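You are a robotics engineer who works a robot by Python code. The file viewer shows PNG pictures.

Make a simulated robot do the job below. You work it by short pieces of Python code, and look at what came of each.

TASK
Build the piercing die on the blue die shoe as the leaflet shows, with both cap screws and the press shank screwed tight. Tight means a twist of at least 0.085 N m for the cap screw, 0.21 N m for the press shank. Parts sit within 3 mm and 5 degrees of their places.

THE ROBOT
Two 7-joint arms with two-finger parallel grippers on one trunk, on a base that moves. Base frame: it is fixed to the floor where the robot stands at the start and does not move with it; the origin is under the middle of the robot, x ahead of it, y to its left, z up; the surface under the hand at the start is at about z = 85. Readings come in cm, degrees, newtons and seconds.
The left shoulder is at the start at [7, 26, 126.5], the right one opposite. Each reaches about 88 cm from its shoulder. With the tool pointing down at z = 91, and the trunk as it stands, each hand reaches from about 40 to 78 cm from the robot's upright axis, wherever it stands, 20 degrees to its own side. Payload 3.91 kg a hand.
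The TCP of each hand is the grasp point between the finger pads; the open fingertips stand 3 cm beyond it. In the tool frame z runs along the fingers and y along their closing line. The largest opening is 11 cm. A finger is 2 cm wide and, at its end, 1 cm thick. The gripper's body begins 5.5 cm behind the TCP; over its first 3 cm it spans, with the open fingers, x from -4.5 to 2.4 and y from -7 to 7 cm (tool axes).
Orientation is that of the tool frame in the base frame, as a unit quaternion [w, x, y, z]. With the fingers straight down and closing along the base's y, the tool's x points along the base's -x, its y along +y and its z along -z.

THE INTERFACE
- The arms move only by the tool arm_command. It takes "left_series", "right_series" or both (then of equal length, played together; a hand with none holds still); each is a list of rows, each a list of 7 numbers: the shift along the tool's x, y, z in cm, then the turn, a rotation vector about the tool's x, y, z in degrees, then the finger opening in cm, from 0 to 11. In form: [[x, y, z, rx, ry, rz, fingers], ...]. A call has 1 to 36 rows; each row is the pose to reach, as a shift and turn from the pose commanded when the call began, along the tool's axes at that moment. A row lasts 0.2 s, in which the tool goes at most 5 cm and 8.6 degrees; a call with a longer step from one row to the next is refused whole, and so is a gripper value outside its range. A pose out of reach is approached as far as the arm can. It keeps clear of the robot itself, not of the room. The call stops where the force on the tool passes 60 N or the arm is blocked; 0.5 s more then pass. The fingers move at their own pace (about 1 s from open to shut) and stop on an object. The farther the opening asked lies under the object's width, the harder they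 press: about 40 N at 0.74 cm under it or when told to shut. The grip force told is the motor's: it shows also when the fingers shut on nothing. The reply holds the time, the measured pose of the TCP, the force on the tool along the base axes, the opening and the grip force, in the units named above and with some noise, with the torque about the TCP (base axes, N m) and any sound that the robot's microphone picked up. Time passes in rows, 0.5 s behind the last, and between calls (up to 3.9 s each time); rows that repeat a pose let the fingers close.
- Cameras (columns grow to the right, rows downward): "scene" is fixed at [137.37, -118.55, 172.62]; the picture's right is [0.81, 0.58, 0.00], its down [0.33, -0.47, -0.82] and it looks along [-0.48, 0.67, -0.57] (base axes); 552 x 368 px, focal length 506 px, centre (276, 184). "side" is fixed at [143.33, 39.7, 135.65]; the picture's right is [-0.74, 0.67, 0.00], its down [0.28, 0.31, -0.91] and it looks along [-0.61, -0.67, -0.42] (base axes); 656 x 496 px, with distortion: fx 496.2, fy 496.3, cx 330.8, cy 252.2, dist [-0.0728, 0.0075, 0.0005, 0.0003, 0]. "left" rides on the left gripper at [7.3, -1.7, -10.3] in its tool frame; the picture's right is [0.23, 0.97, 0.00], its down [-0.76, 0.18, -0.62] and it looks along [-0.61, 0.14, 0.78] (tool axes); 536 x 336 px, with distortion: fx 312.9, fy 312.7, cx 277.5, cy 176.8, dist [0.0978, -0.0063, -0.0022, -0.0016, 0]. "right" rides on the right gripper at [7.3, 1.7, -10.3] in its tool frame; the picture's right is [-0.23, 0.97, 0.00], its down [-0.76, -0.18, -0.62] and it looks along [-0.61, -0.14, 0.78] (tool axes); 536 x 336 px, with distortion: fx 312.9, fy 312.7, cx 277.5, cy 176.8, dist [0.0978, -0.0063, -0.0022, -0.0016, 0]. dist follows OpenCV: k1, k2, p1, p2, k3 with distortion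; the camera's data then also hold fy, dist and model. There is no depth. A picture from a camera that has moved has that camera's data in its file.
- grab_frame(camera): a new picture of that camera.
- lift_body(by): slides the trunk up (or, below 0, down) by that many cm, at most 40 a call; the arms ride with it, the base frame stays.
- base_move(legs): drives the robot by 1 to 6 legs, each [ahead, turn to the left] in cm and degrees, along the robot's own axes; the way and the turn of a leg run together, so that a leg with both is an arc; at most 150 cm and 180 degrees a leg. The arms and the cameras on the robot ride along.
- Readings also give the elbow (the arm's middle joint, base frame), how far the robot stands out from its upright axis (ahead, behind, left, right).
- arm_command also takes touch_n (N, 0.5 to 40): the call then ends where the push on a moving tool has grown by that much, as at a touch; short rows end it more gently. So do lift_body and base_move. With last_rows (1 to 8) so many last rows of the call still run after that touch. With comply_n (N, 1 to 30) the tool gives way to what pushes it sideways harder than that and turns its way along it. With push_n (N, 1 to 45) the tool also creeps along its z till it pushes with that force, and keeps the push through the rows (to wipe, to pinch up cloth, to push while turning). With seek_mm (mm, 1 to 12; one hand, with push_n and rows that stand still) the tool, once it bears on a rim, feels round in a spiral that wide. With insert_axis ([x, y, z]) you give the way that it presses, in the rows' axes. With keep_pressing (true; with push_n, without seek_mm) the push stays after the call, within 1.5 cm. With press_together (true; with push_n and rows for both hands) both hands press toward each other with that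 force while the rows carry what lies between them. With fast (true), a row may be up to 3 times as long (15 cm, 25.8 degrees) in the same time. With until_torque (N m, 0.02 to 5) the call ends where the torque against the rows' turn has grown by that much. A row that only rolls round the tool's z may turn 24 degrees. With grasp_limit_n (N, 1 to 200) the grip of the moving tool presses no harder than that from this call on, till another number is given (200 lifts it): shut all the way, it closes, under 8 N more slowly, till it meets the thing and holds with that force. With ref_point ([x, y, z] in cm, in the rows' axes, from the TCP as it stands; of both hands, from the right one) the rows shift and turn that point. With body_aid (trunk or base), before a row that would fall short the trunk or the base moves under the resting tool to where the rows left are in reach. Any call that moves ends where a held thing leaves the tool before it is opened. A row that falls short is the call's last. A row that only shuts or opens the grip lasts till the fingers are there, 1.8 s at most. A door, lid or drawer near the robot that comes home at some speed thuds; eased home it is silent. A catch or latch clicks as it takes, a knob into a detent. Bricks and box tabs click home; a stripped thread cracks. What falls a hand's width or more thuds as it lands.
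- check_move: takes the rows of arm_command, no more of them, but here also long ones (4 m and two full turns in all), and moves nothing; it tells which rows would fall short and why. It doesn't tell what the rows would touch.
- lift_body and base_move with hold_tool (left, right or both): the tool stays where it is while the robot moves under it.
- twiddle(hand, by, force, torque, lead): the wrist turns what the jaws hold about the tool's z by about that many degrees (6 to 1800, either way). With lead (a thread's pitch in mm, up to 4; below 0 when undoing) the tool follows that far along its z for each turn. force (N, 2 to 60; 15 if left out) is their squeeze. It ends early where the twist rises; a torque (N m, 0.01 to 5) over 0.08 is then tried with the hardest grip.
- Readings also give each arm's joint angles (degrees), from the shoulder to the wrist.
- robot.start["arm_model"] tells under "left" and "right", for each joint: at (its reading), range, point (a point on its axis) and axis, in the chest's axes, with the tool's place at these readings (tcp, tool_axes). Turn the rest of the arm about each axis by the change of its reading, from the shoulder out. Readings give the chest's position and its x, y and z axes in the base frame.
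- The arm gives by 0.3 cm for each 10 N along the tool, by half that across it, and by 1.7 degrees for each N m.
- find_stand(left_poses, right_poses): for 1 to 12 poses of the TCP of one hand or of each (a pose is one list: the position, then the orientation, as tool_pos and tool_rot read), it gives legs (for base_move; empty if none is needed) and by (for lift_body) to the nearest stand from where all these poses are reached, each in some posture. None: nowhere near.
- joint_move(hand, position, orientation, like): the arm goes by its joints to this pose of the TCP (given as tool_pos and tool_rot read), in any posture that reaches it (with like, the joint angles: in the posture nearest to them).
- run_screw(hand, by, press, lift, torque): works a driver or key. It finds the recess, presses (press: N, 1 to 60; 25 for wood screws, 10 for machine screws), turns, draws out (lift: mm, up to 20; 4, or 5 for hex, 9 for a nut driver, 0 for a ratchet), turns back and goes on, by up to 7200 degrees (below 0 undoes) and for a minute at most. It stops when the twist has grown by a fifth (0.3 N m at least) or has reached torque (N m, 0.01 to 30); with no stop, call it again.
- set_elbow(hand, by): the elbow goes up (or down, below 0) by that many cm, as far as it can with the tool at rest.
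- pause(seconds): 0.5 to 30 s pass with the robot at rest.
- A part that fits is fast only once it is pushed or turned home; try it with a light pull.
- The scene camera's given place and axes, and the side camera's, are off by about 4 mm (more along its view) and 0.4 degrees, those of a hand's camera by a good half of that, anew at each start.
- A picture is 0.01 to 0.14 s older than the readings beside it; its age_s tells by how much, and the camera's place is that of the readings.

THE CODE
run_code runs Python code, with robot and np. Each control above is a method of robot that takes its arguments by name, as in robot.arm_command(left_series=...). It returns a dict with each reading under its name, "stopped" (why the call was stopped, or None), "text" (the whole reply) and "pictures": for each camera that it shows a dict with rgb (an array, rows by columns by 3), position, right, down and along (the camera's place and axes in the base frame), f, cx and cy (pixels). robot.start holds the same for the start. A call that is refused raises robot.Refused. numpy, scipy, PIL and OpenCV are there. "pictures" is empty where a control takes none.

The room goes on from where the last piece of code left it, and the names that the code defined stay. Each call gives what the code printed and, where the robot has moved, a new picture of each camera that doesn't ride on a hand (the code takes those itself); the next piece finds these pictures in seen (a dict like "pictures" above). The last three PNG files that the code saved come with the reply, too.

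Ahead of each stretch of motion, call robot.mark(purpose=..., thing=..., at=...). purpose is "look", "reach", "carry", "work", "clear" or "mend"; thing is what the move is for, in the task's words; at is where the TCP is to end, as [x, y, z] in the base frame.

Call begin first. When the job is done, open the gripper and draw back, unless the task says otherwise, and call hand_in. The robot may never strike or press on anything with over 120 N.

Request:
begin()

```text
The code runs in /workdir/runs/start0.
clock: 0.0
left_tool_pos: [31.27, -4.57, 110.52]
left_tool_rot: [-0.001, 0.0, 1.0, 0.0]
left_force: [0.3, 1.2, 0.2]
left_moment: [0.03, 0.0, 0.0]
left_width: 11.0
left_grip_force: 0.1
left_joint angles: [123.6, -9.4, -98.8, 120.8, -60.0, 21.0, -136.8]
left_elbow: [38.03, 16.88, 146.62]
right_tool_pos: [37.34, -51.2, 110.57]
right_tool_rot: [0.001, 0.0, 1.0, -0.001]
right_force: [1.1, 0.3, -0.5]
right_moment: [0.01, -0.04, -0.02]
right_width: 11.01
right_grip_force: 0.0
right_joint angles: [-16.7, 119.0, 10.9, 119.7, -68.9, 20.0, 130.5]
right_elbow: [15.22, -58.76, 143.66]
trunk travel left (down, up): [-77.5, 16.5]
robot x, y, heading: [0.16, 0.03, 0.2]
stands out: [46.3, 28.4, 32.5, 67.2]
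chest position: [-0.07, -0.01, 126.38]
chest axes: [[1.0, 0.0, -0.0001], [0.0, 1.0, 0.0003], [0.0001, -0.0003, 1.0]]
at 0 s; pictures: scene, side
```

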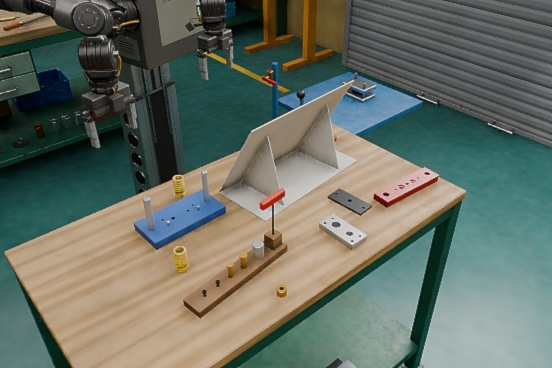

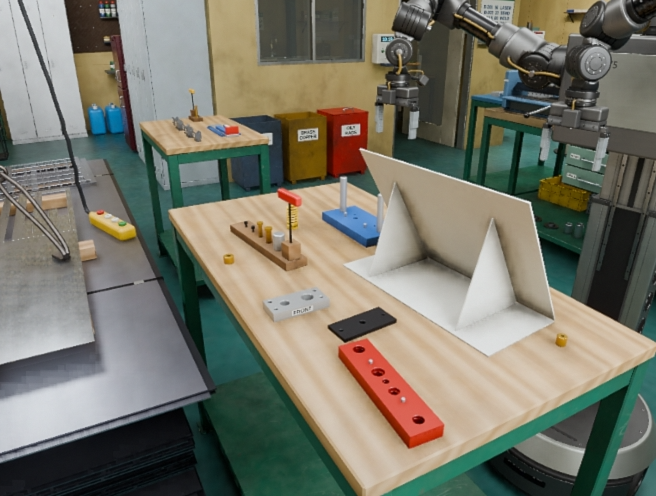

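```python
import numpy as np, cv2, json
from PIL import Image
def save(p,name,s=2):
    im=Image.fromarray(np.asarray(p['rgb']).astype(np.uint8))
    im=im.resize((int(im.width*s),int(im.height*s)),Image.LANCZOS); im.save(name)
print(robot.start.keys())
print(robot.start['arm_model'])
P={}
for c in ['left','right','scene','side']:
    r=robot.grab_frame(camera=c)
    P[c]=r['pictures'][c]
    print(c,{k:v for k,v in P[c].items() if k!='rgb'})
save(P['left'],'l.png');save(P['right'],'r.png');save(P['scene'],'s.png',3)
```

```text
dict_keys(['stopped', 'text', 'clock', 'left_tool_pos', 'left_tool_rot', 'left_force', 'left_moment', 'left_width', 'left_grip_force', 'left_joint angles', 'left_elbow', 'right_tool_pos', 'right_tool_rot', 'right_force', 'right_moment', 'right_width', 'right_grip_force', 'right_joint angles', 'right_elbow', 'trunk travel left (down, up)', 'robot x, y, heading', 'stands out', 'chest position', 'chest axes', 'pictures', 'arm_model'])
{'left': {'at': [123.63, -9.39, -98.84, 120.77, -60.05, 20.99, -136.77], 'range': [[-66.0, 170.0], [-23.0, 147.0], [-147.0, 147.0], [2.0, 144.0], [-84.0, 84.0], [-115.0, 115.0], [-172.0, 172.0]], 'point': [[6.98, 18.81, 0.0], [6.98, 26.05, 0.0], [16.31, 24.2, 6.21], [37.91, 16.86, 20.01], [29.29, -2.63, 10.3], [31.32, -4.53, 3.07], [31.32, -4.53, -2.43]], 'axis': [[0.0, -1.0, 0.0003], [-0.5539, 0.0002, 0.8326], [-0.8214, 0.163, -0.5465], [0.5682, 0.1514, -0.8089], [-0.6807, 0.6388, -0.3586], [0.6844, 0.7291, -0.0001], [-0.0002, 0.0003, 1.0]], 'slides': [False, False, False, False, False, False, False], 'tcp': [31.32, -4.53, -15.93], 'tool_axes': [[-1.0, -0.0007, -0.0002], [-0.0007, 1.0, -0.0003], [0.0002, -0.0003, -1.0]]}, 'right': {'at': [-16.72, 119.0, 10.88, 119.7, -68.91, 19.97, 130.55], 'range': [[-66.0, 170.0],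 [-23.0, 147.0], [-147.0, 147.0], [2.0, 144.0], [-84.0, 84.0], [-115.0, 115.0], [-172.0, 172.0]], 'point': [[6.98, -18.74, 0.01], [6.98, -25.98, 0.02], [8.57, -35.91, 5.29], [15.32, -58.79, 17.21], [35.53, -49.1, 10.42], [37.25, -51.12, 3.13], [37.25, -51.12, -2.37]], 'axis': [[0.0, -1.0, 0.0003], [-0.9577, 0.0001, 0.2876], [0.1395, -0.8745, 0.4646], [0.0663, 0.4764, 0.8767], [0.6107, -0.7142, 0.3419], [0.7601, 0.6498, -0.0001], [0.0002, -0.0003, -1.0]], 'slides': [False, False, False, False, False, False, False], 'tcp': [37.26, -51.12, -15.87], 'tool_axes': [[-1.0, 0.0003, -0.0002], [0.0003, 1.0, -0.0003], [0.0002, -0.0003, -1.0]]}}
left {'position': array([ 24.11,  -6.4 , 120.68]), 'right': array([-2.272e-01,  9.739e-01,  3.000e-04]), 'down': array([0.7619, 0.1775, 0.6229]), 'along': array([ 0.6065,  0.1417, -0.7823]), 'f': 312.9, 'cx': 277.5, 'cy': 176.8, 'fy': 312.7, 'dist': array([ 0.0978, -0.0063, -0.0022, -0.0016,  0.    ]), 'model': 'radial', 'age_s': 0.032}
right {'position': array([ 30.03, -49.45, 120.9 ]), 'right': array([ 0.2268,  0.974 , -0.0014]), 'down': array([ 0.7616, -0.1765,  0.6235]), 'along': array([ 0.6071, -0.1425, -0.7817]), 'f': 312.9, 'cx': 277.5, 'cy': 176.8, 'fy': 312.7, 'dist': array([ 0.0978, -0.0063, -0.0022, -0.0016,  0.    ]), 'model': 'radial', 'age_s': 0.033}
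scene {'position': array([ 137.37, -118.55,  172.62]), 'right': array([0.8138, 0.5811, 0.    ]), 'down': array([ 0.3334, -0.467 , -0.819 ]), 'along': array([-0.4759,  0.6666, -0.5738]), 'f': 505.5, 'cx': 276.0, 'cy': 184.0, 'age_s': 0.026}
side {'position': array([143.33,  39.7 , 135.65]), 'right': array([-0.7395,  0.6732,  0.    ]), 'down': array([ 0.2823,  0.3101, -0.9079]), 'along': array([-0.6111, -0.6714, -0.4193]), 'f': 496.2, 'cx': 330.8, 'cy': 252.2, 'fy': 496.3, 'dist': array([-0.0728,  0.0075,  0.0005,  0.0003,  0.    ]), 'model': 'radial', 'age_s': 0.022}
at 0 s; pictures: l.png, r.png, s.png
```

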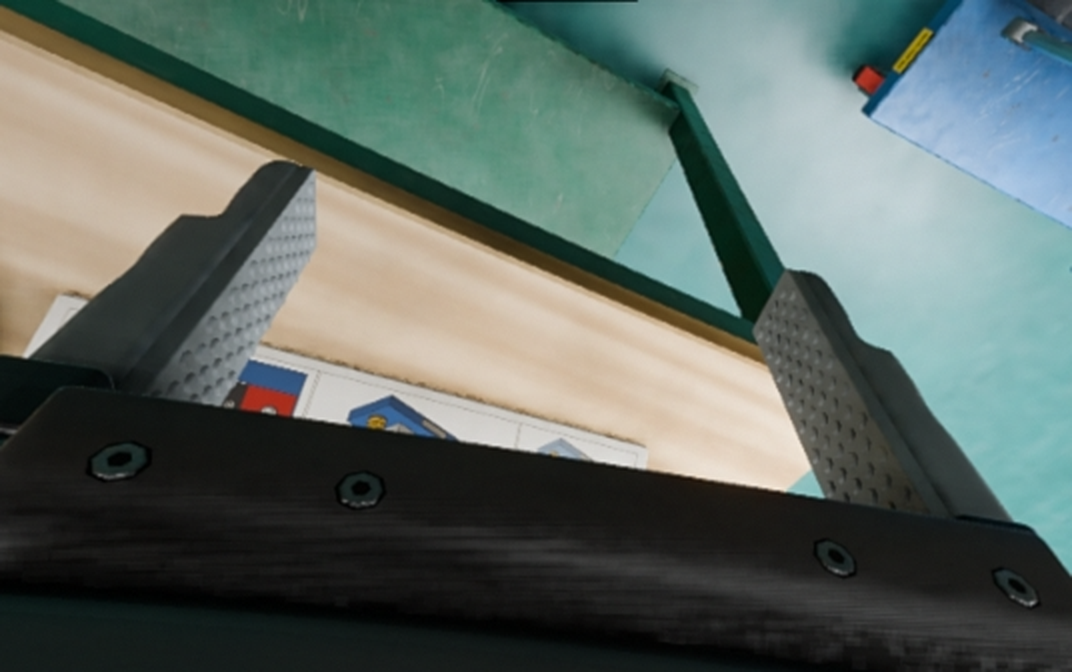

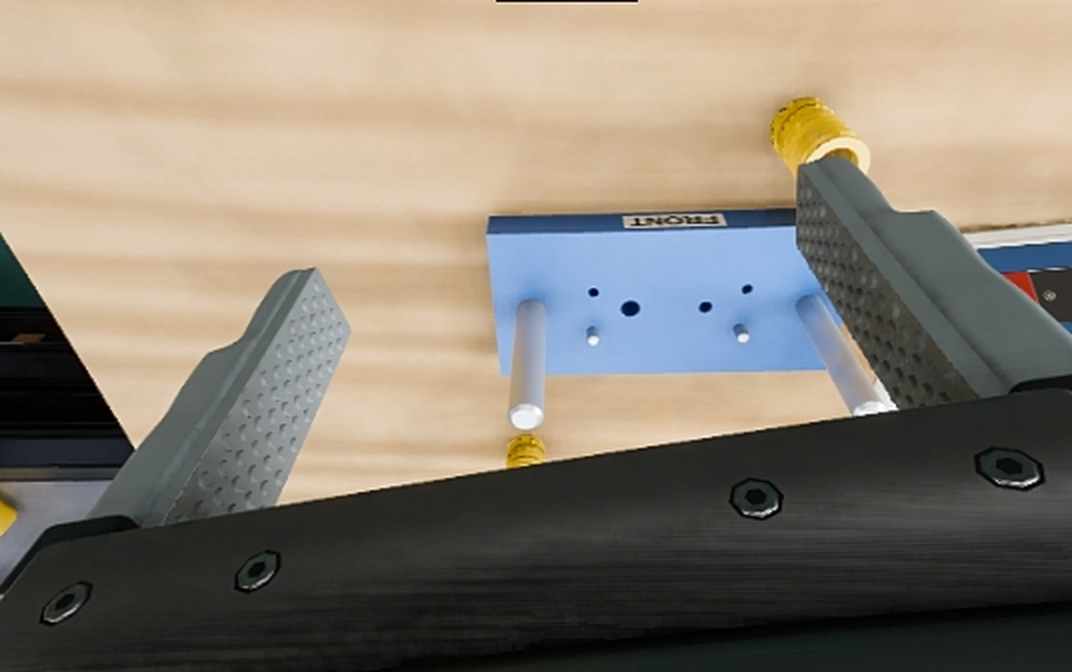

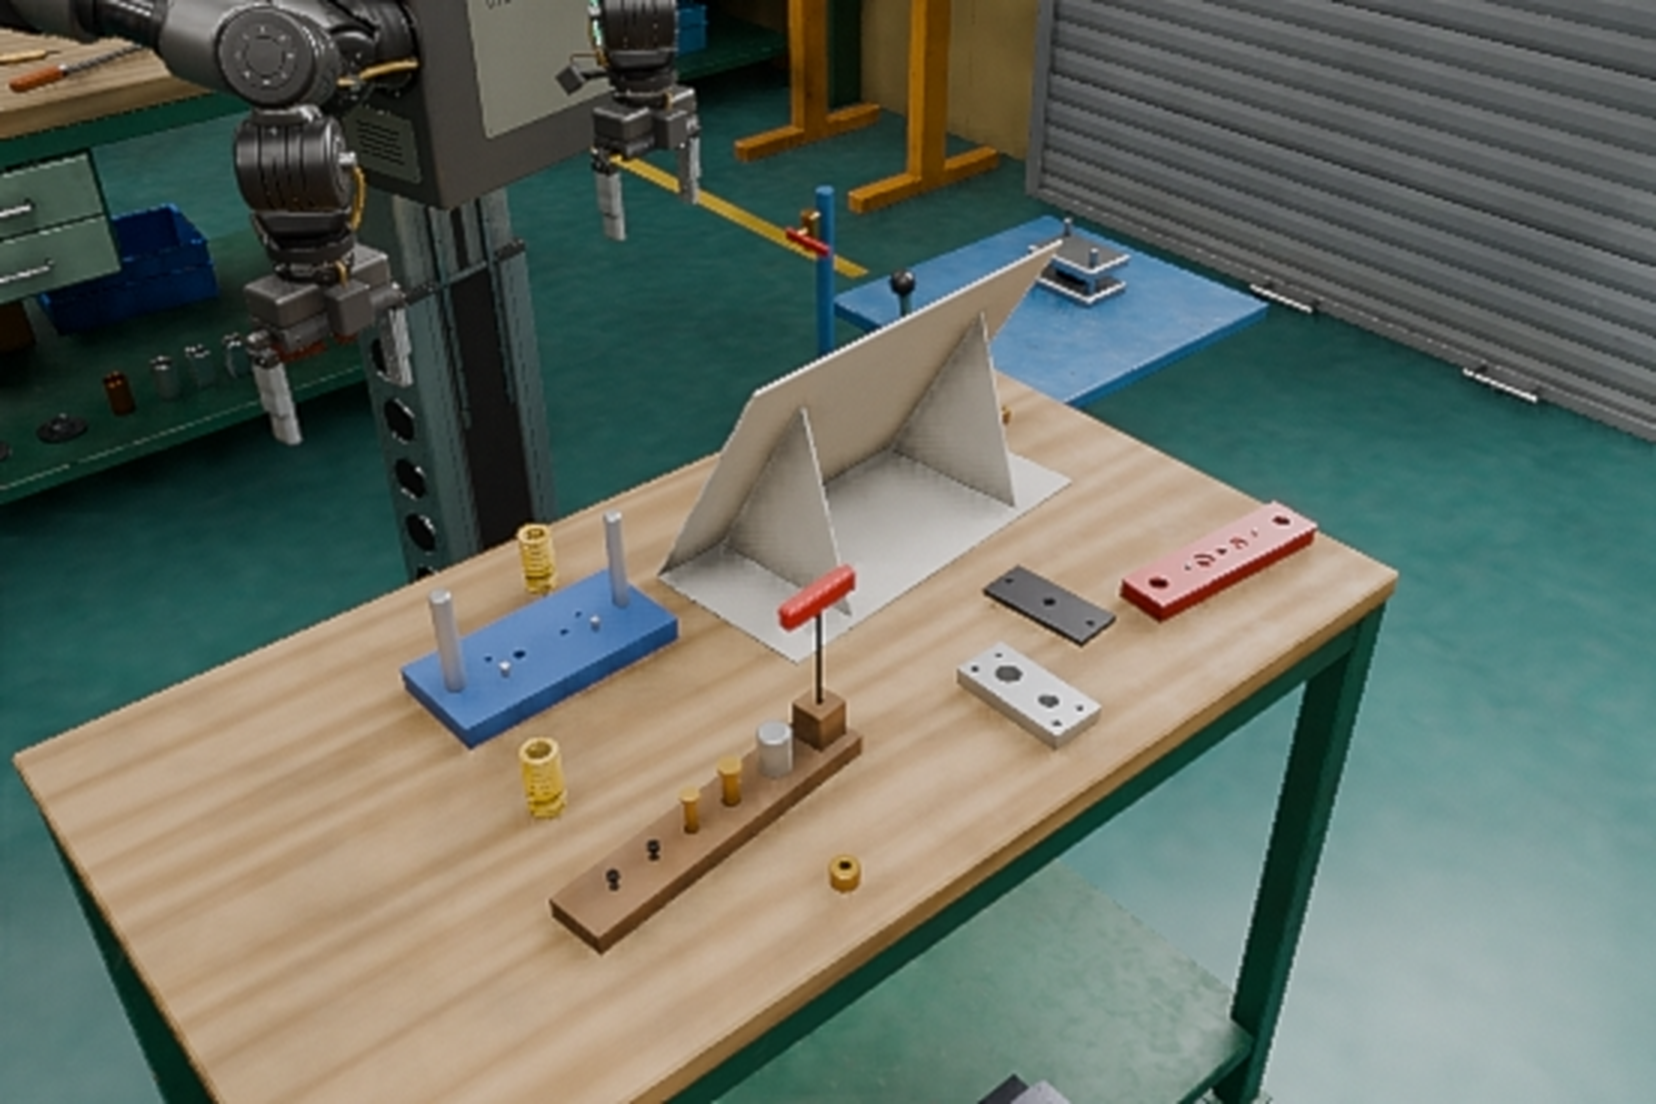

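```python
from scipy.spatial.transform import Rotation as Rot
def Kd(p):
    K=np.array([[p['f'],0,p['cx']],[0,p.get('fy',p['f']),p['cy']],[0,0,1.]])
    d=np.array(p.get('dist',np.zeros(5)),float)
    return K,d
def Rc(p): 
    M=np.array([p['right'],p['down'],p['along']],float).T
    U,S,V=np.linalg.svd(M); return U@V
def ray(p,u,v):
    K,d=Kd(p)
    x=cv2.undistortPointsIter(np.array([[[u,v]]],float),K,d,None,None,(cv2.TERM_CRITERIA_COUNT|cv2.TERM_CRITERIA_EPS,50,1e-9))[0,0]
    w=Rc(p)@np.array([x[0],x[1],1.]); return np.array(p['position'],float),w/np.linalg.norm(w)
def onz(p,u,v,z):
    o,w=ray(p,u,v); return o+w*(z-o[2])/w[2]
def proj(p,X):
    X=np.atleast_2d(np.array(X,float)); K,d=Kd(p)
    Xc=(X-np.array(p['position']))@Rc(p)
    return cv2.projectPoints(Xc,np.zeros(3),np.zeros(3),K,d)[0][:,0,:]
def tri(obs):
    A=np.zeros((3,3));b=np.zeros(3);rs=[]
    for p,u,v in obs:
        o,w=ray(p,u,v);M=np.eye(3)-np.outer(w,w);A+=M;b+=M@o;rs.append((o,M))
    X=np.linalg.solve(A,b); return X,[round(float(np.linalg.norm(M@(X-o))),3) for o,M in rs]
def crop(p,x0,y0,x1,y1,s,name,grid=True,rot=False):
    a=np.asarray(p['rgb'] if isinstance(p,dict) else p).astype(np.uint8)[y0:y1,x0:x1]
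    im=np.array(Image.fromarray(a).resize(((x1-x0)*s,(y1-y0)*s),Image.BICUBIC))
    if grid:
        st=10 if s>=6 else 20
        for x in range((x0//st+1)*st,x1,st):
            X=int((x-x0+.5)*s); cv2.line(im,(X,0),(X,8),(255,0,255),1); cv2.putText(im,str(x),(X-12,20),0,0.38,(255,0,255),1)
        for y in range((y0//st+1)*st,y1,st):
            Y=int((y-y0+.5)*s); cv2.line(im,(0,Y),(8,Y),(255,0,255),1); cv2.putText(im,str(y),(10,Y+4),0,0.38,(255,0,255),1)
    if rot: im=im[::-1,::-1]
    Image.fromarray(im).save(name)
def avg(c,n=8):
    ps=[robot.grab_frame(camera=c)['pictures'][c] for i in range(n)]
    p=dict(ps[-1]); p['rgb']=np.mean([np.asarray(q['rgb'],float) for q in ps],0)
    for k in ['position','right','down','along']: p[k]=np.mean([q[k] for q in ps],0)
    return p
np.set_printoptions(precision=3,suppress=True)
S0=avg('scene');D0=avg('side');R0=avg('right');L0=avg('left')
crop(D0,210,160,450,460,5,'a.png')
crop(S0,120,150,310,330,7,'b.png')
crop(S0,300,150,460,260,8,'c.png')
```

```text
at 0 s; pictures: a.png, b.png, c.png
```

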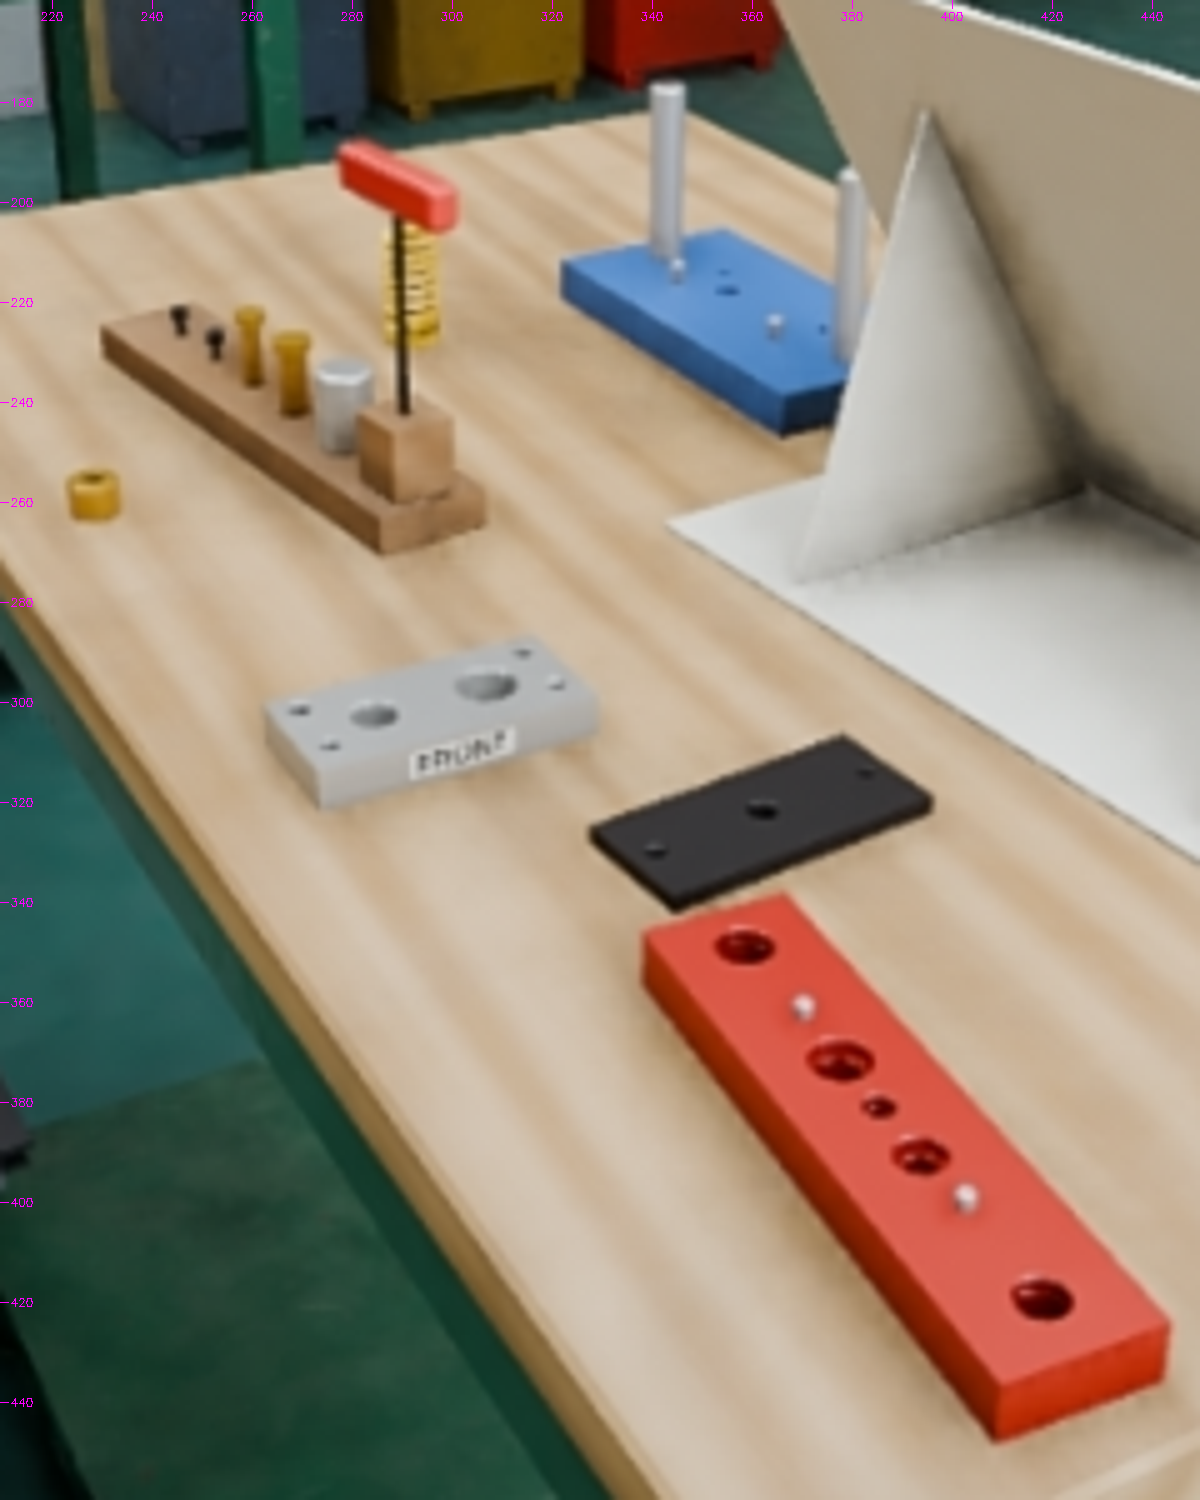

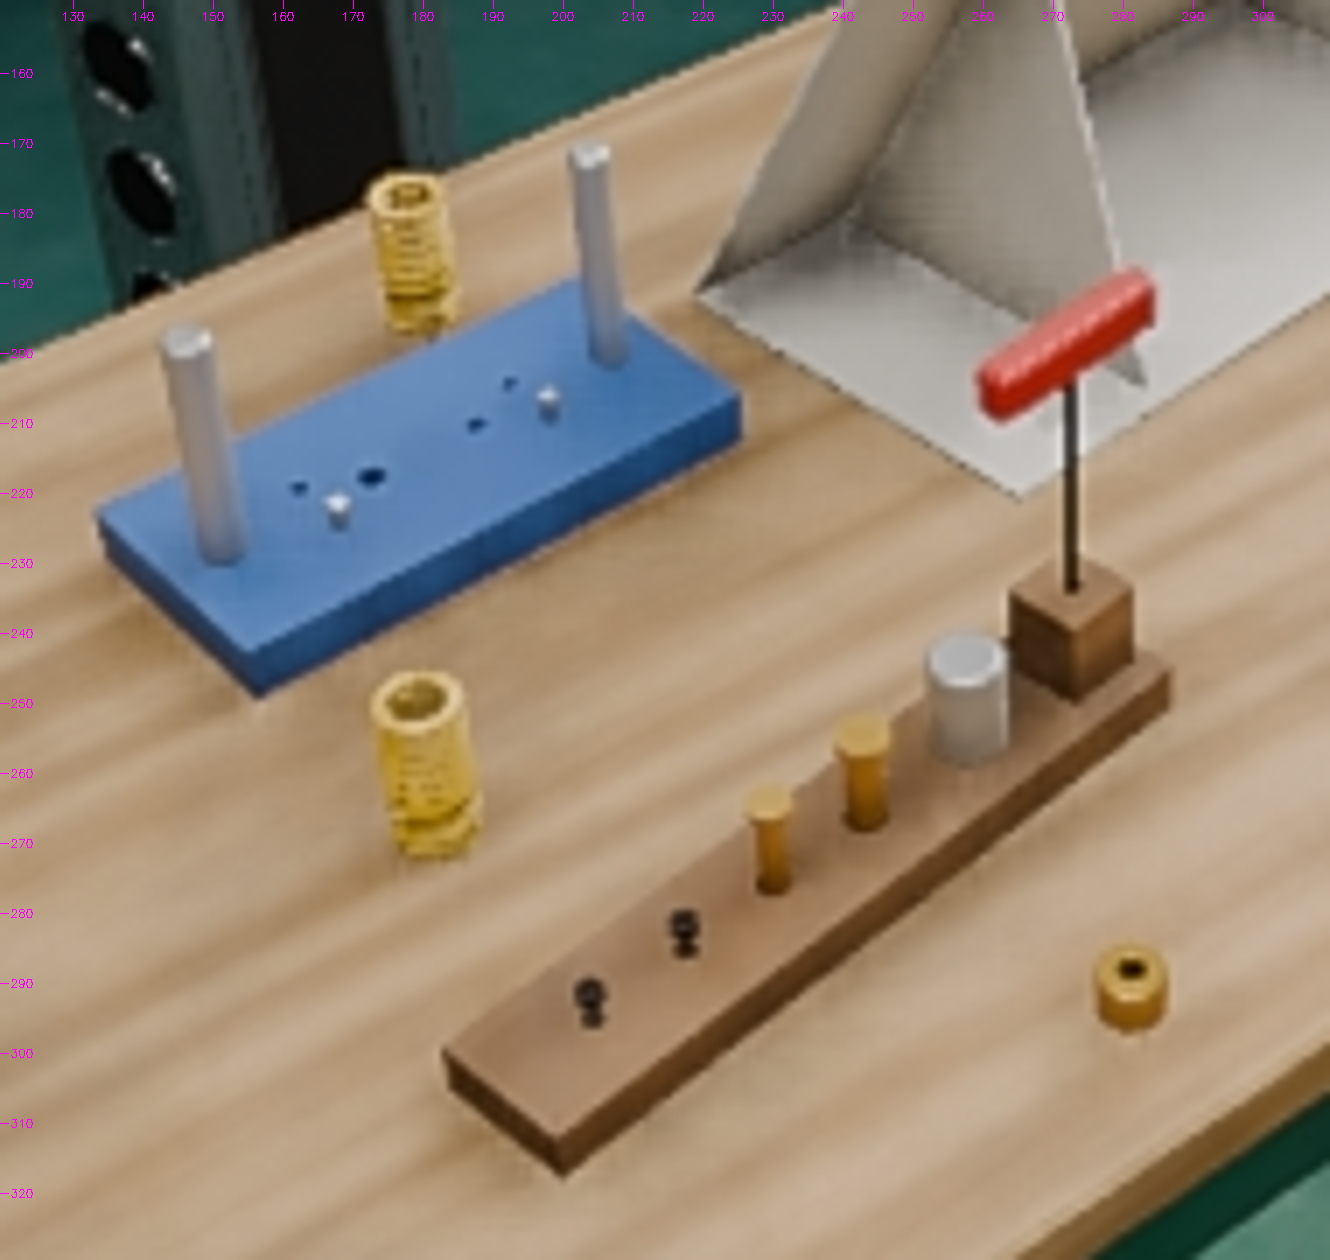

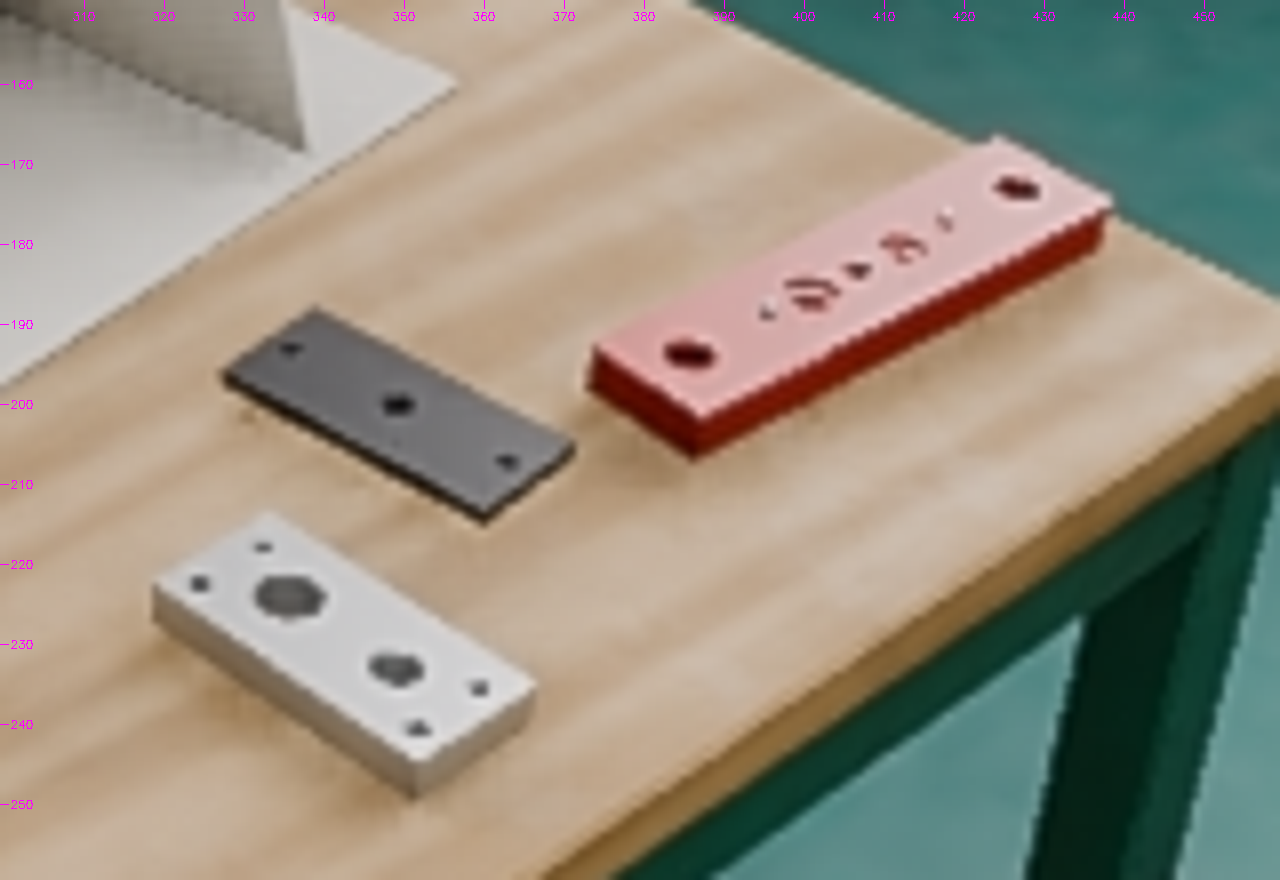

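```python
def A(x,y): return (D0,210+x/5-.5,160+y/5-.5)
def B(x,y): return (S0,120+x/7-.5,150+y/7-.5)
def C(x,y): return (S0,300+x/8-.5,150+y/8-.5)
pts={
'postR top':[A(667,88),B(188,342)],
'postL top':[A(852,175),B(590,155)],
'dowelR':[A(677,264),B(338,503)],
'dowelL':[A(774,320),B(548,396)],
'shoe c -y+x':[A(561,262),B(254,652)],
'shoe c +y+x':[A(783,398),B(741,396)],
'shoe c -y-x':[A(724,229),B(97,512)],
'screw1':[A(180,311),B(590,989)],
'screw2':[A(215,333),B(684,920)],
'punch s':[A(250,313),B(769,802)],
'punch l':[A(293,338),B(862,734)],
'shank':[A(344,370),B(967,657)],
'key block':[A(404,412),B(1072,590)],
'key top':[A(398,172),B(1065,325)],
'button1':[A(94,478),B(1132,968)],
'die big':[A(486,686),C(290,596)],
'die small':[A(374,715),C(396,668)],
'die h1':[A(523,653),C(199,583)],
'die h2':[A(556,683),C(263,547)],
'die h3':[A(299,710),C(417,728)],
'die h4':[A(330,746),C(479,688)],
'black c':[A(762,810),C(398,404)],
'black h1':[A(866,773),C(290,348)],
'black h2':[A(655,850),C(508,461)],
'red h-':[A(745,946),C(689,354)],
'red h+':[A(1043,1299),C(1017,188)],
'red c':[A(879,1106),C(857,270)],
'red p-':[A(840,1060),C(811,293)],
'red p+':[A(920,1156),C(904,247)],
'leaf top R':[(D0,360,149),(S0,251,131)],
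'leaf top L':[(D0,533,204),(S0,353.5,80)],
'leaf base back R':[A(667,524),B(1020,498)],
'leaf base back L':[(D0,489,356),C(457,88)],
}
W={}
for k,o in pts.items():
    X,e=tri(o);W[k]=X;print(k,X,e)
print('leaf front R',onz(*B(697,292),85),'L',onz(D0,554,321,85))
print('button2',onz(D0,562,336,86.5),onz(D0,562,345,85))
print('spring1',onz(*B(408,193),90.5),onz(*B(420,318),85),'spring2',onz(*B(419,698),90.5),onz(*B(436,832),85))
print('table',onz(S0,5,252,85),onz(S0,466,191,85),onz(D0,655,342,85),onz(D0,168,210,85))
crop(D0,500,290,620,380,8,'a.png')
crop(R0,220,30,480,260,5,'b.png')
```

```text
postR top [ 52.509 -55.171  97.579] [0.002, 0.002]
postL top [ 56.199 -38.08   97.642] [0.078, 0.078]
dowelR [ 54.953 -51.647  88.972] [0.05, 0.05]
dowelL [ 56.938 -42.328  88.99 ] [0.106, 0.106]
shoe c -y+x [ 57.418 -58.441  87.824] [0.017, 0.017]
shoe c +y+x [ 61.944 -36.823  87.809] [0.085, 0.085]
shoe c -y-x [ 46.721 -56.317  87.783] [0.007, 0.007]
screw1 [ 78.826 -64.15   88.852] [0.017, 0.017]
screw2 [ 79.321 -60.191  88.917] [0.022, 0.022]
punch s [ 79.751 -56.221  91.27 ] [0.01, 0.01]
punch l [ 80.226 -51.962  91.326] [0.025, 0.025]
shank [ 80.871 -46.978  91.416] [0.018, 0.018]
key block [ 81.496 -41.739  91.13 ] [0.027, 0.027]
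key top [ 81.288 -41.686 102.45 ] [0.097, 0.097]
button1 [ 91.49  -52.275  87.369] [0.024, 0.024]
die big [ 90.303 -25.452  87.434] [0.059, 0.059]
die small [ 94.895 -26.614  87.432] [0.045, 0.045]
die h1 [ 87.474 -26.554  87.379] [0.053, 0.053]
die h2 [ 88.238 -23.731  87.462] [0.011, 0.011]
die h3 [ 96.836 -28.799  87.451] [0.029, 0.029]
die h4 [ 97.512 -25.911  87.425] [0.027, 0.027]
black c [ 87.616 -13.012  86.541] [0.102, 0.102]
black h1 [ 82.804 -12.262  86.474] [0.14, 0.14]
black h2 [ 92.322 -13.707  86.561] [0.08, 0.08]
red h- [95.423 -6.168 87.981] [0.104, 0.104]
red h+ [100.92   10.518  88.091] [0.133, 0.133]
red c [98.164  2.137 87.998] [0.114, 0.114]
red p- [97.389 -0.142 87.957] [0.12, 0.12]
red p+ [98.989  4.46  88.045] [0.114, 0.114]
leaf top R [ 68.748 -32.997 111.735] [0.103, 0.103]
leaf top L [ 74.612   8.899 111.807] [0.167, 0.167]
leaf base back R [ 73.015 -33.456  85.764] [0.003, 0.003]
leaf base back L [78.827  7.947 85.799] [0.052, 0.052]
leaf front R [ 53.143 -29.588  85.   ] L [59.143 10.065 85.   ]
button2 [65.293 14.161 86.5  ] [65.632 14.634 85.   ]
spring1 [ 44.15  -36.797  90.5  ] [ 44.925 -37.74   85.   ] spring2 [ 66.244 -58.697  90.5  ] [ 66.832 -59.313  85.   ]
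table [ 26.255 -81.116  85.   ] [112.603  12.999  85.   ] [52.346 26.071 85.   ] [ 85.383 -96.917  85.   ]
at 0 s; pictures: a.png, b.png
```

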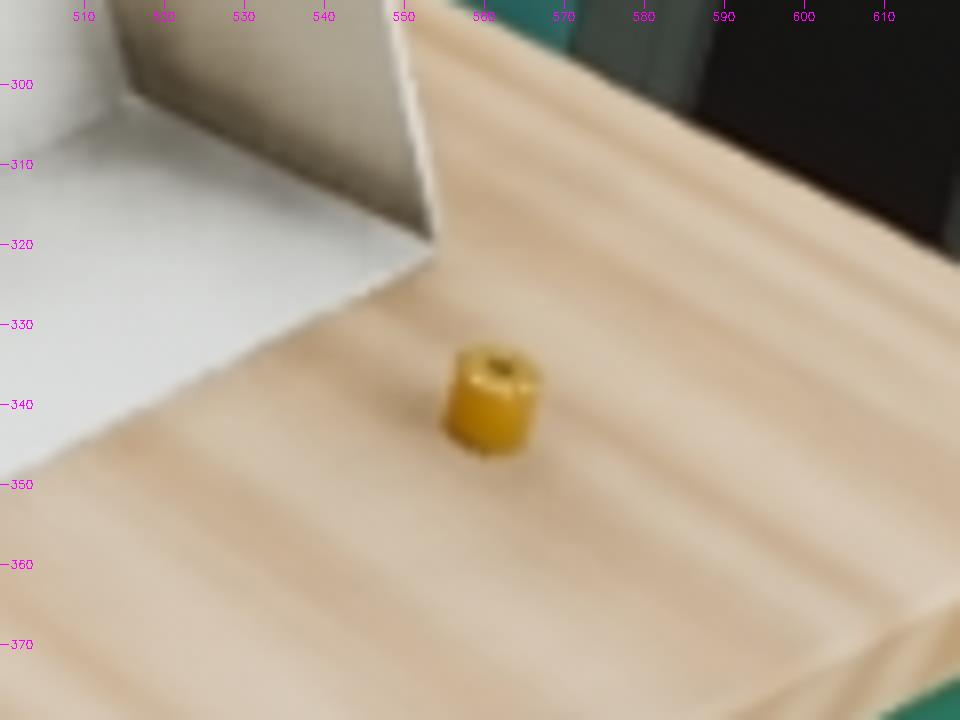

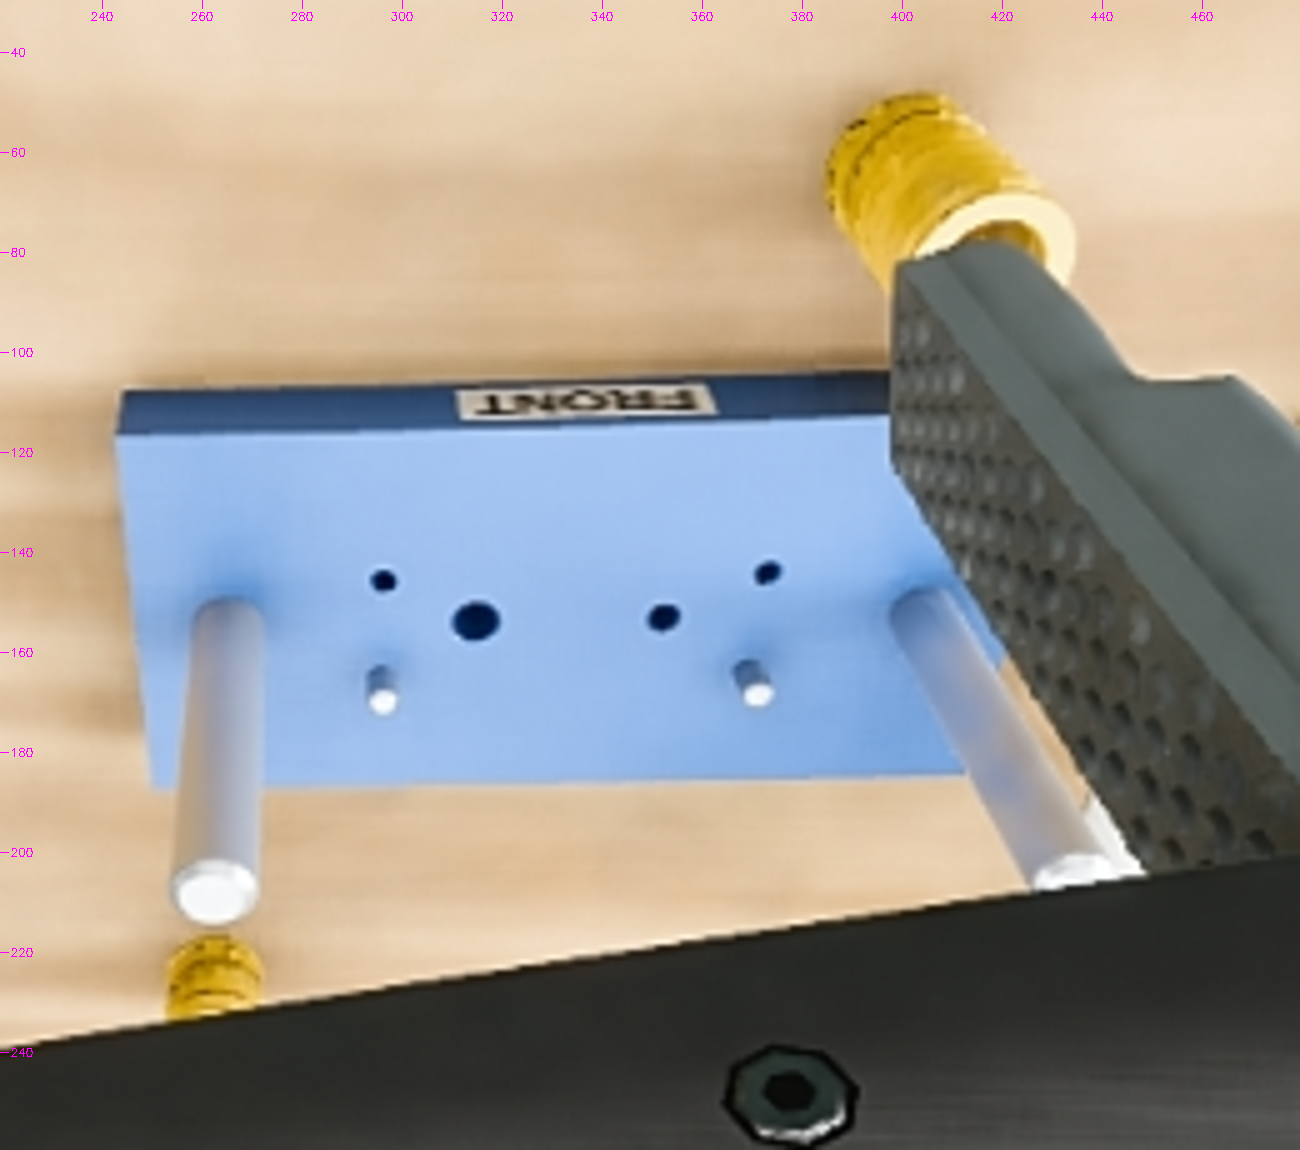

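```python
from scipy.spatial.transform import Slerp
def q2R(q): return Rot.from_quat([q[1],q[2],q[3],q[0]])
def R2q(R): q=R.as_quat(); return [float(q[3]),float(q[0]),float(q[1]),float(q[2])]
RD=Rot.from_matrix(np.diag([-1.,1,-1]))
def down(yaw,pitch=0,roll=0):
    # pitch>0: fingers point away from the camera side (ahead at yaw 0)
    return Rot.from_euler('z',yaw,degrees=True)*Rot.from_euler('y',-pitch,degrees=True)*Rot.from_euler('x',roll,degrees=True)*RD
CMD={}; LAST=[robot.start]
def sync(r,h):
    CMD[h]=[np.array(r[h+'_tool_pos'],float),q2R(r[h+'_tool_rot']),CMD[h][2] if h in CMD else 11.]
for h in ['left','right']: sync(robot.start,h)
def show(r,h):
    R=q2R(r[h+'_tool_rot']);M=R.as_matrix()
    print(h,'t',r['clock'],'pos',r[h+'_tool_pos'],'yaw %.1f'%np.degrees(np.arctan2(-M[0,1],M[1,1])),'z',M[:,2],'F',r[h+'_force'],'M',r[h+'_moment'],'w',r[h+'_width'],'g',r[h+'_grip_force'],'stopped',r['stopped'])
    print('   joints',r[h+'_joint angles'],'elbow',r[h+'_elbow'],'chest',r['chest position'])
def plan(h,wps,v=4.0,w=7.5,blend=3.0,ease=2,start=None):
    s=start or CMD[h]
    K=[(s[0],s[1],s[2])]
    for x in wps:
        p=np.array(x[0],float); R=x[1] if len(x)>1 and x[1] is not None else K[-1][1]
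        g=x[2] if len(x)>2 and x[2] is not None else K[-1][2]
        K.append((p,R,g))
    L=[max(np.linalg.norm(b[0]-a[0])/v,np.degrees((a[1].inv()*b[1]).magnitude())/w,1e-3) for a,b in zip(K,K[1:])]
    T=np.r_[0,np.cumsum(L)]
    PP=np.array([k[0] for k in K]); sl=Slerp(T,Rot.concatenate([k[1] for k in K])); G=[k[2] for k in K]
    def lin(t): return np.array([np.interp(t,T,PP[:,i]) for i in range(3)])
    def pos(t):
        for i in range(1,len(K)-1):
            b=min(blend/v,L[i-1]/2,L[i]/2)
            if b>1e-6 and abs(t-T[i])<b:
                u=(t-T[i]+b)/(2*b); return (1-u)**2*lin(T[i]-b)+2*u*(1-u)*PP[i]+u*u*lin(T[i]+b)
        return lin(t)
    n=int(np.ceil(T[-1]))+ease
    sp=np.ones(n)
    if ease and n>=3:
        sp[0]=.5; sp[-1]=.3
        if n>=4: sp[-2]=.7
    ts=np.minimum(np.cumsum(sp)/sp.sum()*T[-1],T[-1])
    return [(pos(t),sl(t),float(np.interp(t,T,G))) for t in ts]
def torows(h,ps,base=None):
    p0,R0_,_=base or CMD[h]
    return [[*map(float,R0_.inv().apply(p-p0)),*map(float,np.degrees((R0_.inv()*R).as_rotvec())),float(g)] for p,R,g in ps]
def run(h,ps,quiet=False,**kw):
    while ps:
        c,ps=ps[:36],ps[36:]
        r=robot.arm_command(**{h+'_series':torows(h,c)},**kw); LAST[0]=r
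        CMD[h]=list(c[-1])
        if r['stopped'] or kw.get('push_n') or kw.get('comply_n'):
            sync(r,h); break
    if not quiet: show(r,h)
    extra=[l for l in r['text'].split('\n') if not any(l.startswith(k) for k in ['clock','left_','right_','trunk','robot x','stands','chest'])]
    if extra: print('   ',extra)
    return r
def move(h,wps,v=4.0,w=7.5,blend=3.0,hold=0,**kw):
    ps=plan(h,wps,v,w,blend); ps+= [ps[-1]]*hold
    return run(h,ps,**kw)
def check(h,wps,**kw):
    ps=plan(h,wps,**kw)
    if len(ps)>36: ps=[ps[int(round(i))] for i in np.linspace(0,len(ps)-1,36)]
    r=robot.check_move(**{h+'_series':torows(h,ps)}); print(r['text']); return r
Rl=down(-16,36,-8)
cam=np.array([27,-6,120.]); tp=cam-Rl.apply([7.3,-1.7,-10.3]); print(tp,Rl.apply([-.61,.14,.78]),Rl.apply([.23,.97,0]))
fake=dict(L0); 
for rl in [-12,-8,0,8]:
  for yw in [-30,-22,-16]:
    Rl=down(yw,36,rl)
    fake.update(position=cam,right=Rl.apply([.227,.974,0]),down=Rl.apply([-.762,.1775,-.623]),along=Rl.apply([-.6065,.1417,.7823]))
    print(rl,yw,proj(fake,[[53.5,-30.5,85.5],[59.5,10.5,85.5],[68.7,-33,111.7],[74.6,8.9,111.8]]).round().tolist())
```

```text
[ 38.643  -9.078 115.848] [ 0.93  -0.235 -0.282] [ 0.162  0.953 -0.244]
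-12 -30 [[280.0, -0.0], [775.0, -42.0], [258.0, 212.0], [637.0, 310.0]]
-12 -22 [[246.0, -21.0], [659.0, -4.0], [216.0, 197.0], [537.0, 288.0]]
-12 -16 [[219.0, -41.0], [594.0, 14.0], [183.0, 186.0], [480.0, 275.0]]
-8 -30 [[255.0, -7.0], [710.0, -50.0], [242.0, 208.0], [598.0, 281.0]]
-8 -22 [[219.0, -29.0], [611.0, -13.0], [199.0, 196.0], [510.0, 267.0]]
-8 -16 [[190.0, -50.0], [554.0, 5.0], [165.0, 185.0], [458.0, 257.0]]
0 -30 [[202.0, -22.0], [605.0, -64.0], [210.0, 203.0], [533.0, 236.0]]
0 -22 [[160.0, -45.0], [530.0, -30.0], [163.0, 194.0], [462.0, 232.0]]
0 -16 [[125.0, -69.0], [484.0, -12.0], [124.0, 187.0], [418.0, 229.0]]
8 -30 [[142.0, -38.0], [523.0, -78.0], [176.0, 201.0], [479.0, 202.0]]
8 -22 [[91.0, -64.0], [462.0, -45.0], [124.0, 196.0], [420.0, 205.0]]
8 -16 [[46.0, -92.0], [424.0, -29.0], [79.0, 192.0], [381.0, 206.0]]
at 0 s; pictures: none, as the robot has not moved
```

```python
cam=np.array([26,-7,120.])
for yw,pt,rl in [(-20,30,3),(-22,30,0),(-18,30,5)]:
    Rl=down(yw,pt,rl)
    fake.update(position=cam,right=Rl.apply([.227,.974,0]),down=Rl.apply([-.762,.1775,-.623]),along=Rl.apply([-.6065,.1417,.7823]))
    print(proj(fake,[[53.5,-30.5,85.5],[59.5,10.5,85.5],[68.7,-33,111.7],[74.6,8.9,111.8]]).round().tolist())
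Rl=down(-19,30,5); tp=cam-Rl.apply([7.3,-1.7,-10.3]); print(tp)
r=check('left',[(tp,Rl)])
```

```text
[[138.0, 0.0], [469.0, 22.0], [139.0, 230.0], [435.0, 253.0]]
[[171.0, 11.0], [506.0, 24.0], [165.0, 231.0], [466.0, 265.0]]
[[111.0, -9.0], [442.0, 23.0], [116.0, 230.0], [412.0, 246.0]]
[ 37.602  -8.254 114.892]
every row is in reach
at 0 s; pictures: scene, side
```

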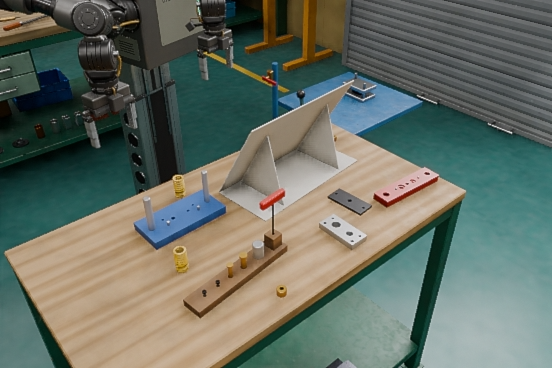

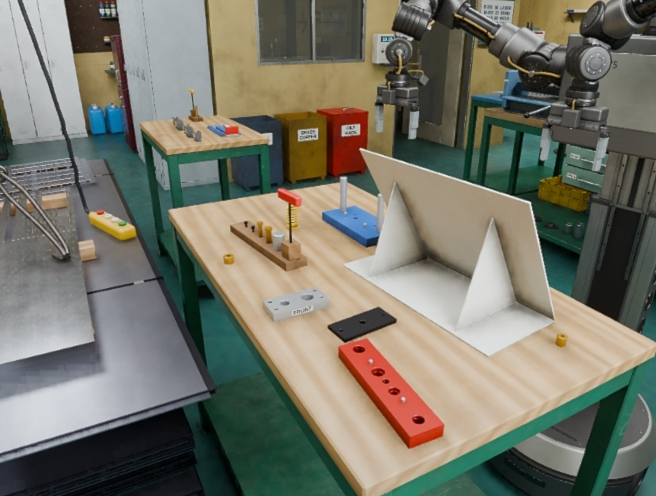

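```python
cam=np.array([25.5,-7,120.])
Rl=down(-20,33,4); tp=cam-Rl.apply([7.3,-1.7,-10.3])
robot.mark(purpose='look',thing='leaflet',at=tp.tolist())
r=move('left',[(tp,Rl)])
L1=avg('left',10)
crop(L1,0,0,536,336,3,'a.png',grid=False,rot=True)
```

```text
left t 2.1 pos [37.31, -8.72, 115.49] yaw -17.8 z [ 0.532 -0.119 -0.838] F [-0.1, -0.8, 0.7] M [-0.01, -0.02, 0.01] w 11.0 g 0.0 stopped None
   joints [131.8, -17.3, -95.0, 121.6, -74.3, -1.7, -147.8] elbow [33.36, 11.89, 149.81] chest [-0.11, -0.03, 126.34]
    ["left joints allow a turn about the tool's z of: [20.0, -320.0]"]
at 2 s; pictures: scene, side, a.png
```

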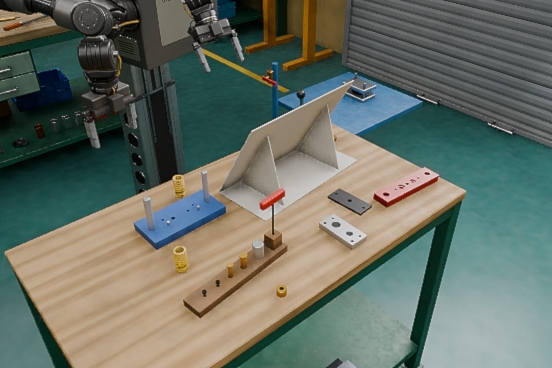

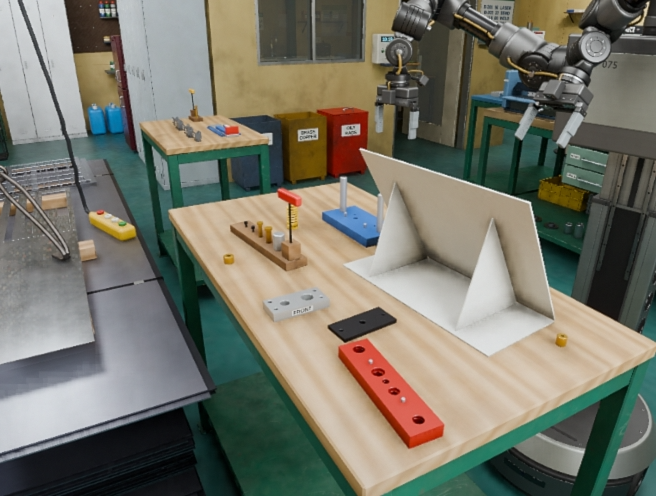

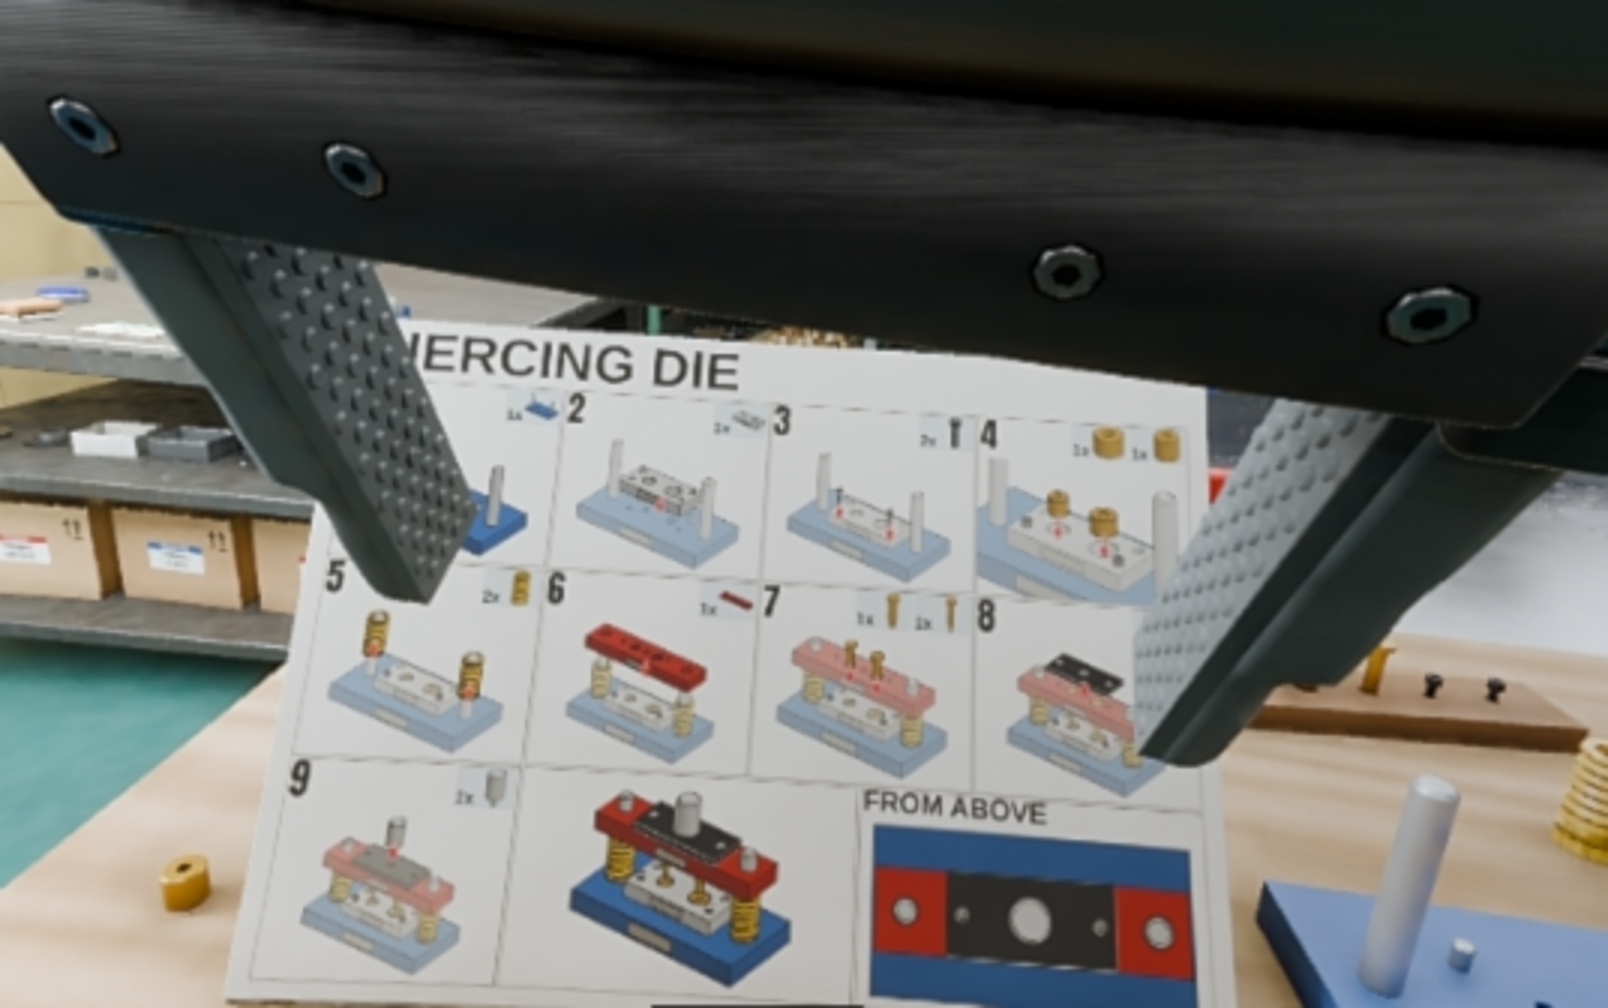

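```python
L1=avg('left',30)
crop(L1,140,130,360,210,7,'a.png',grid=False,rot=True)
crop(L1,140,70,440,150,5,'b.png',grid=False,rot=True)
crop(L1,125,0,450,85,5,'c.png',grid=False,rot=True)
```

```text
at 2 s; pictures: a.png, b.png, c.png
```

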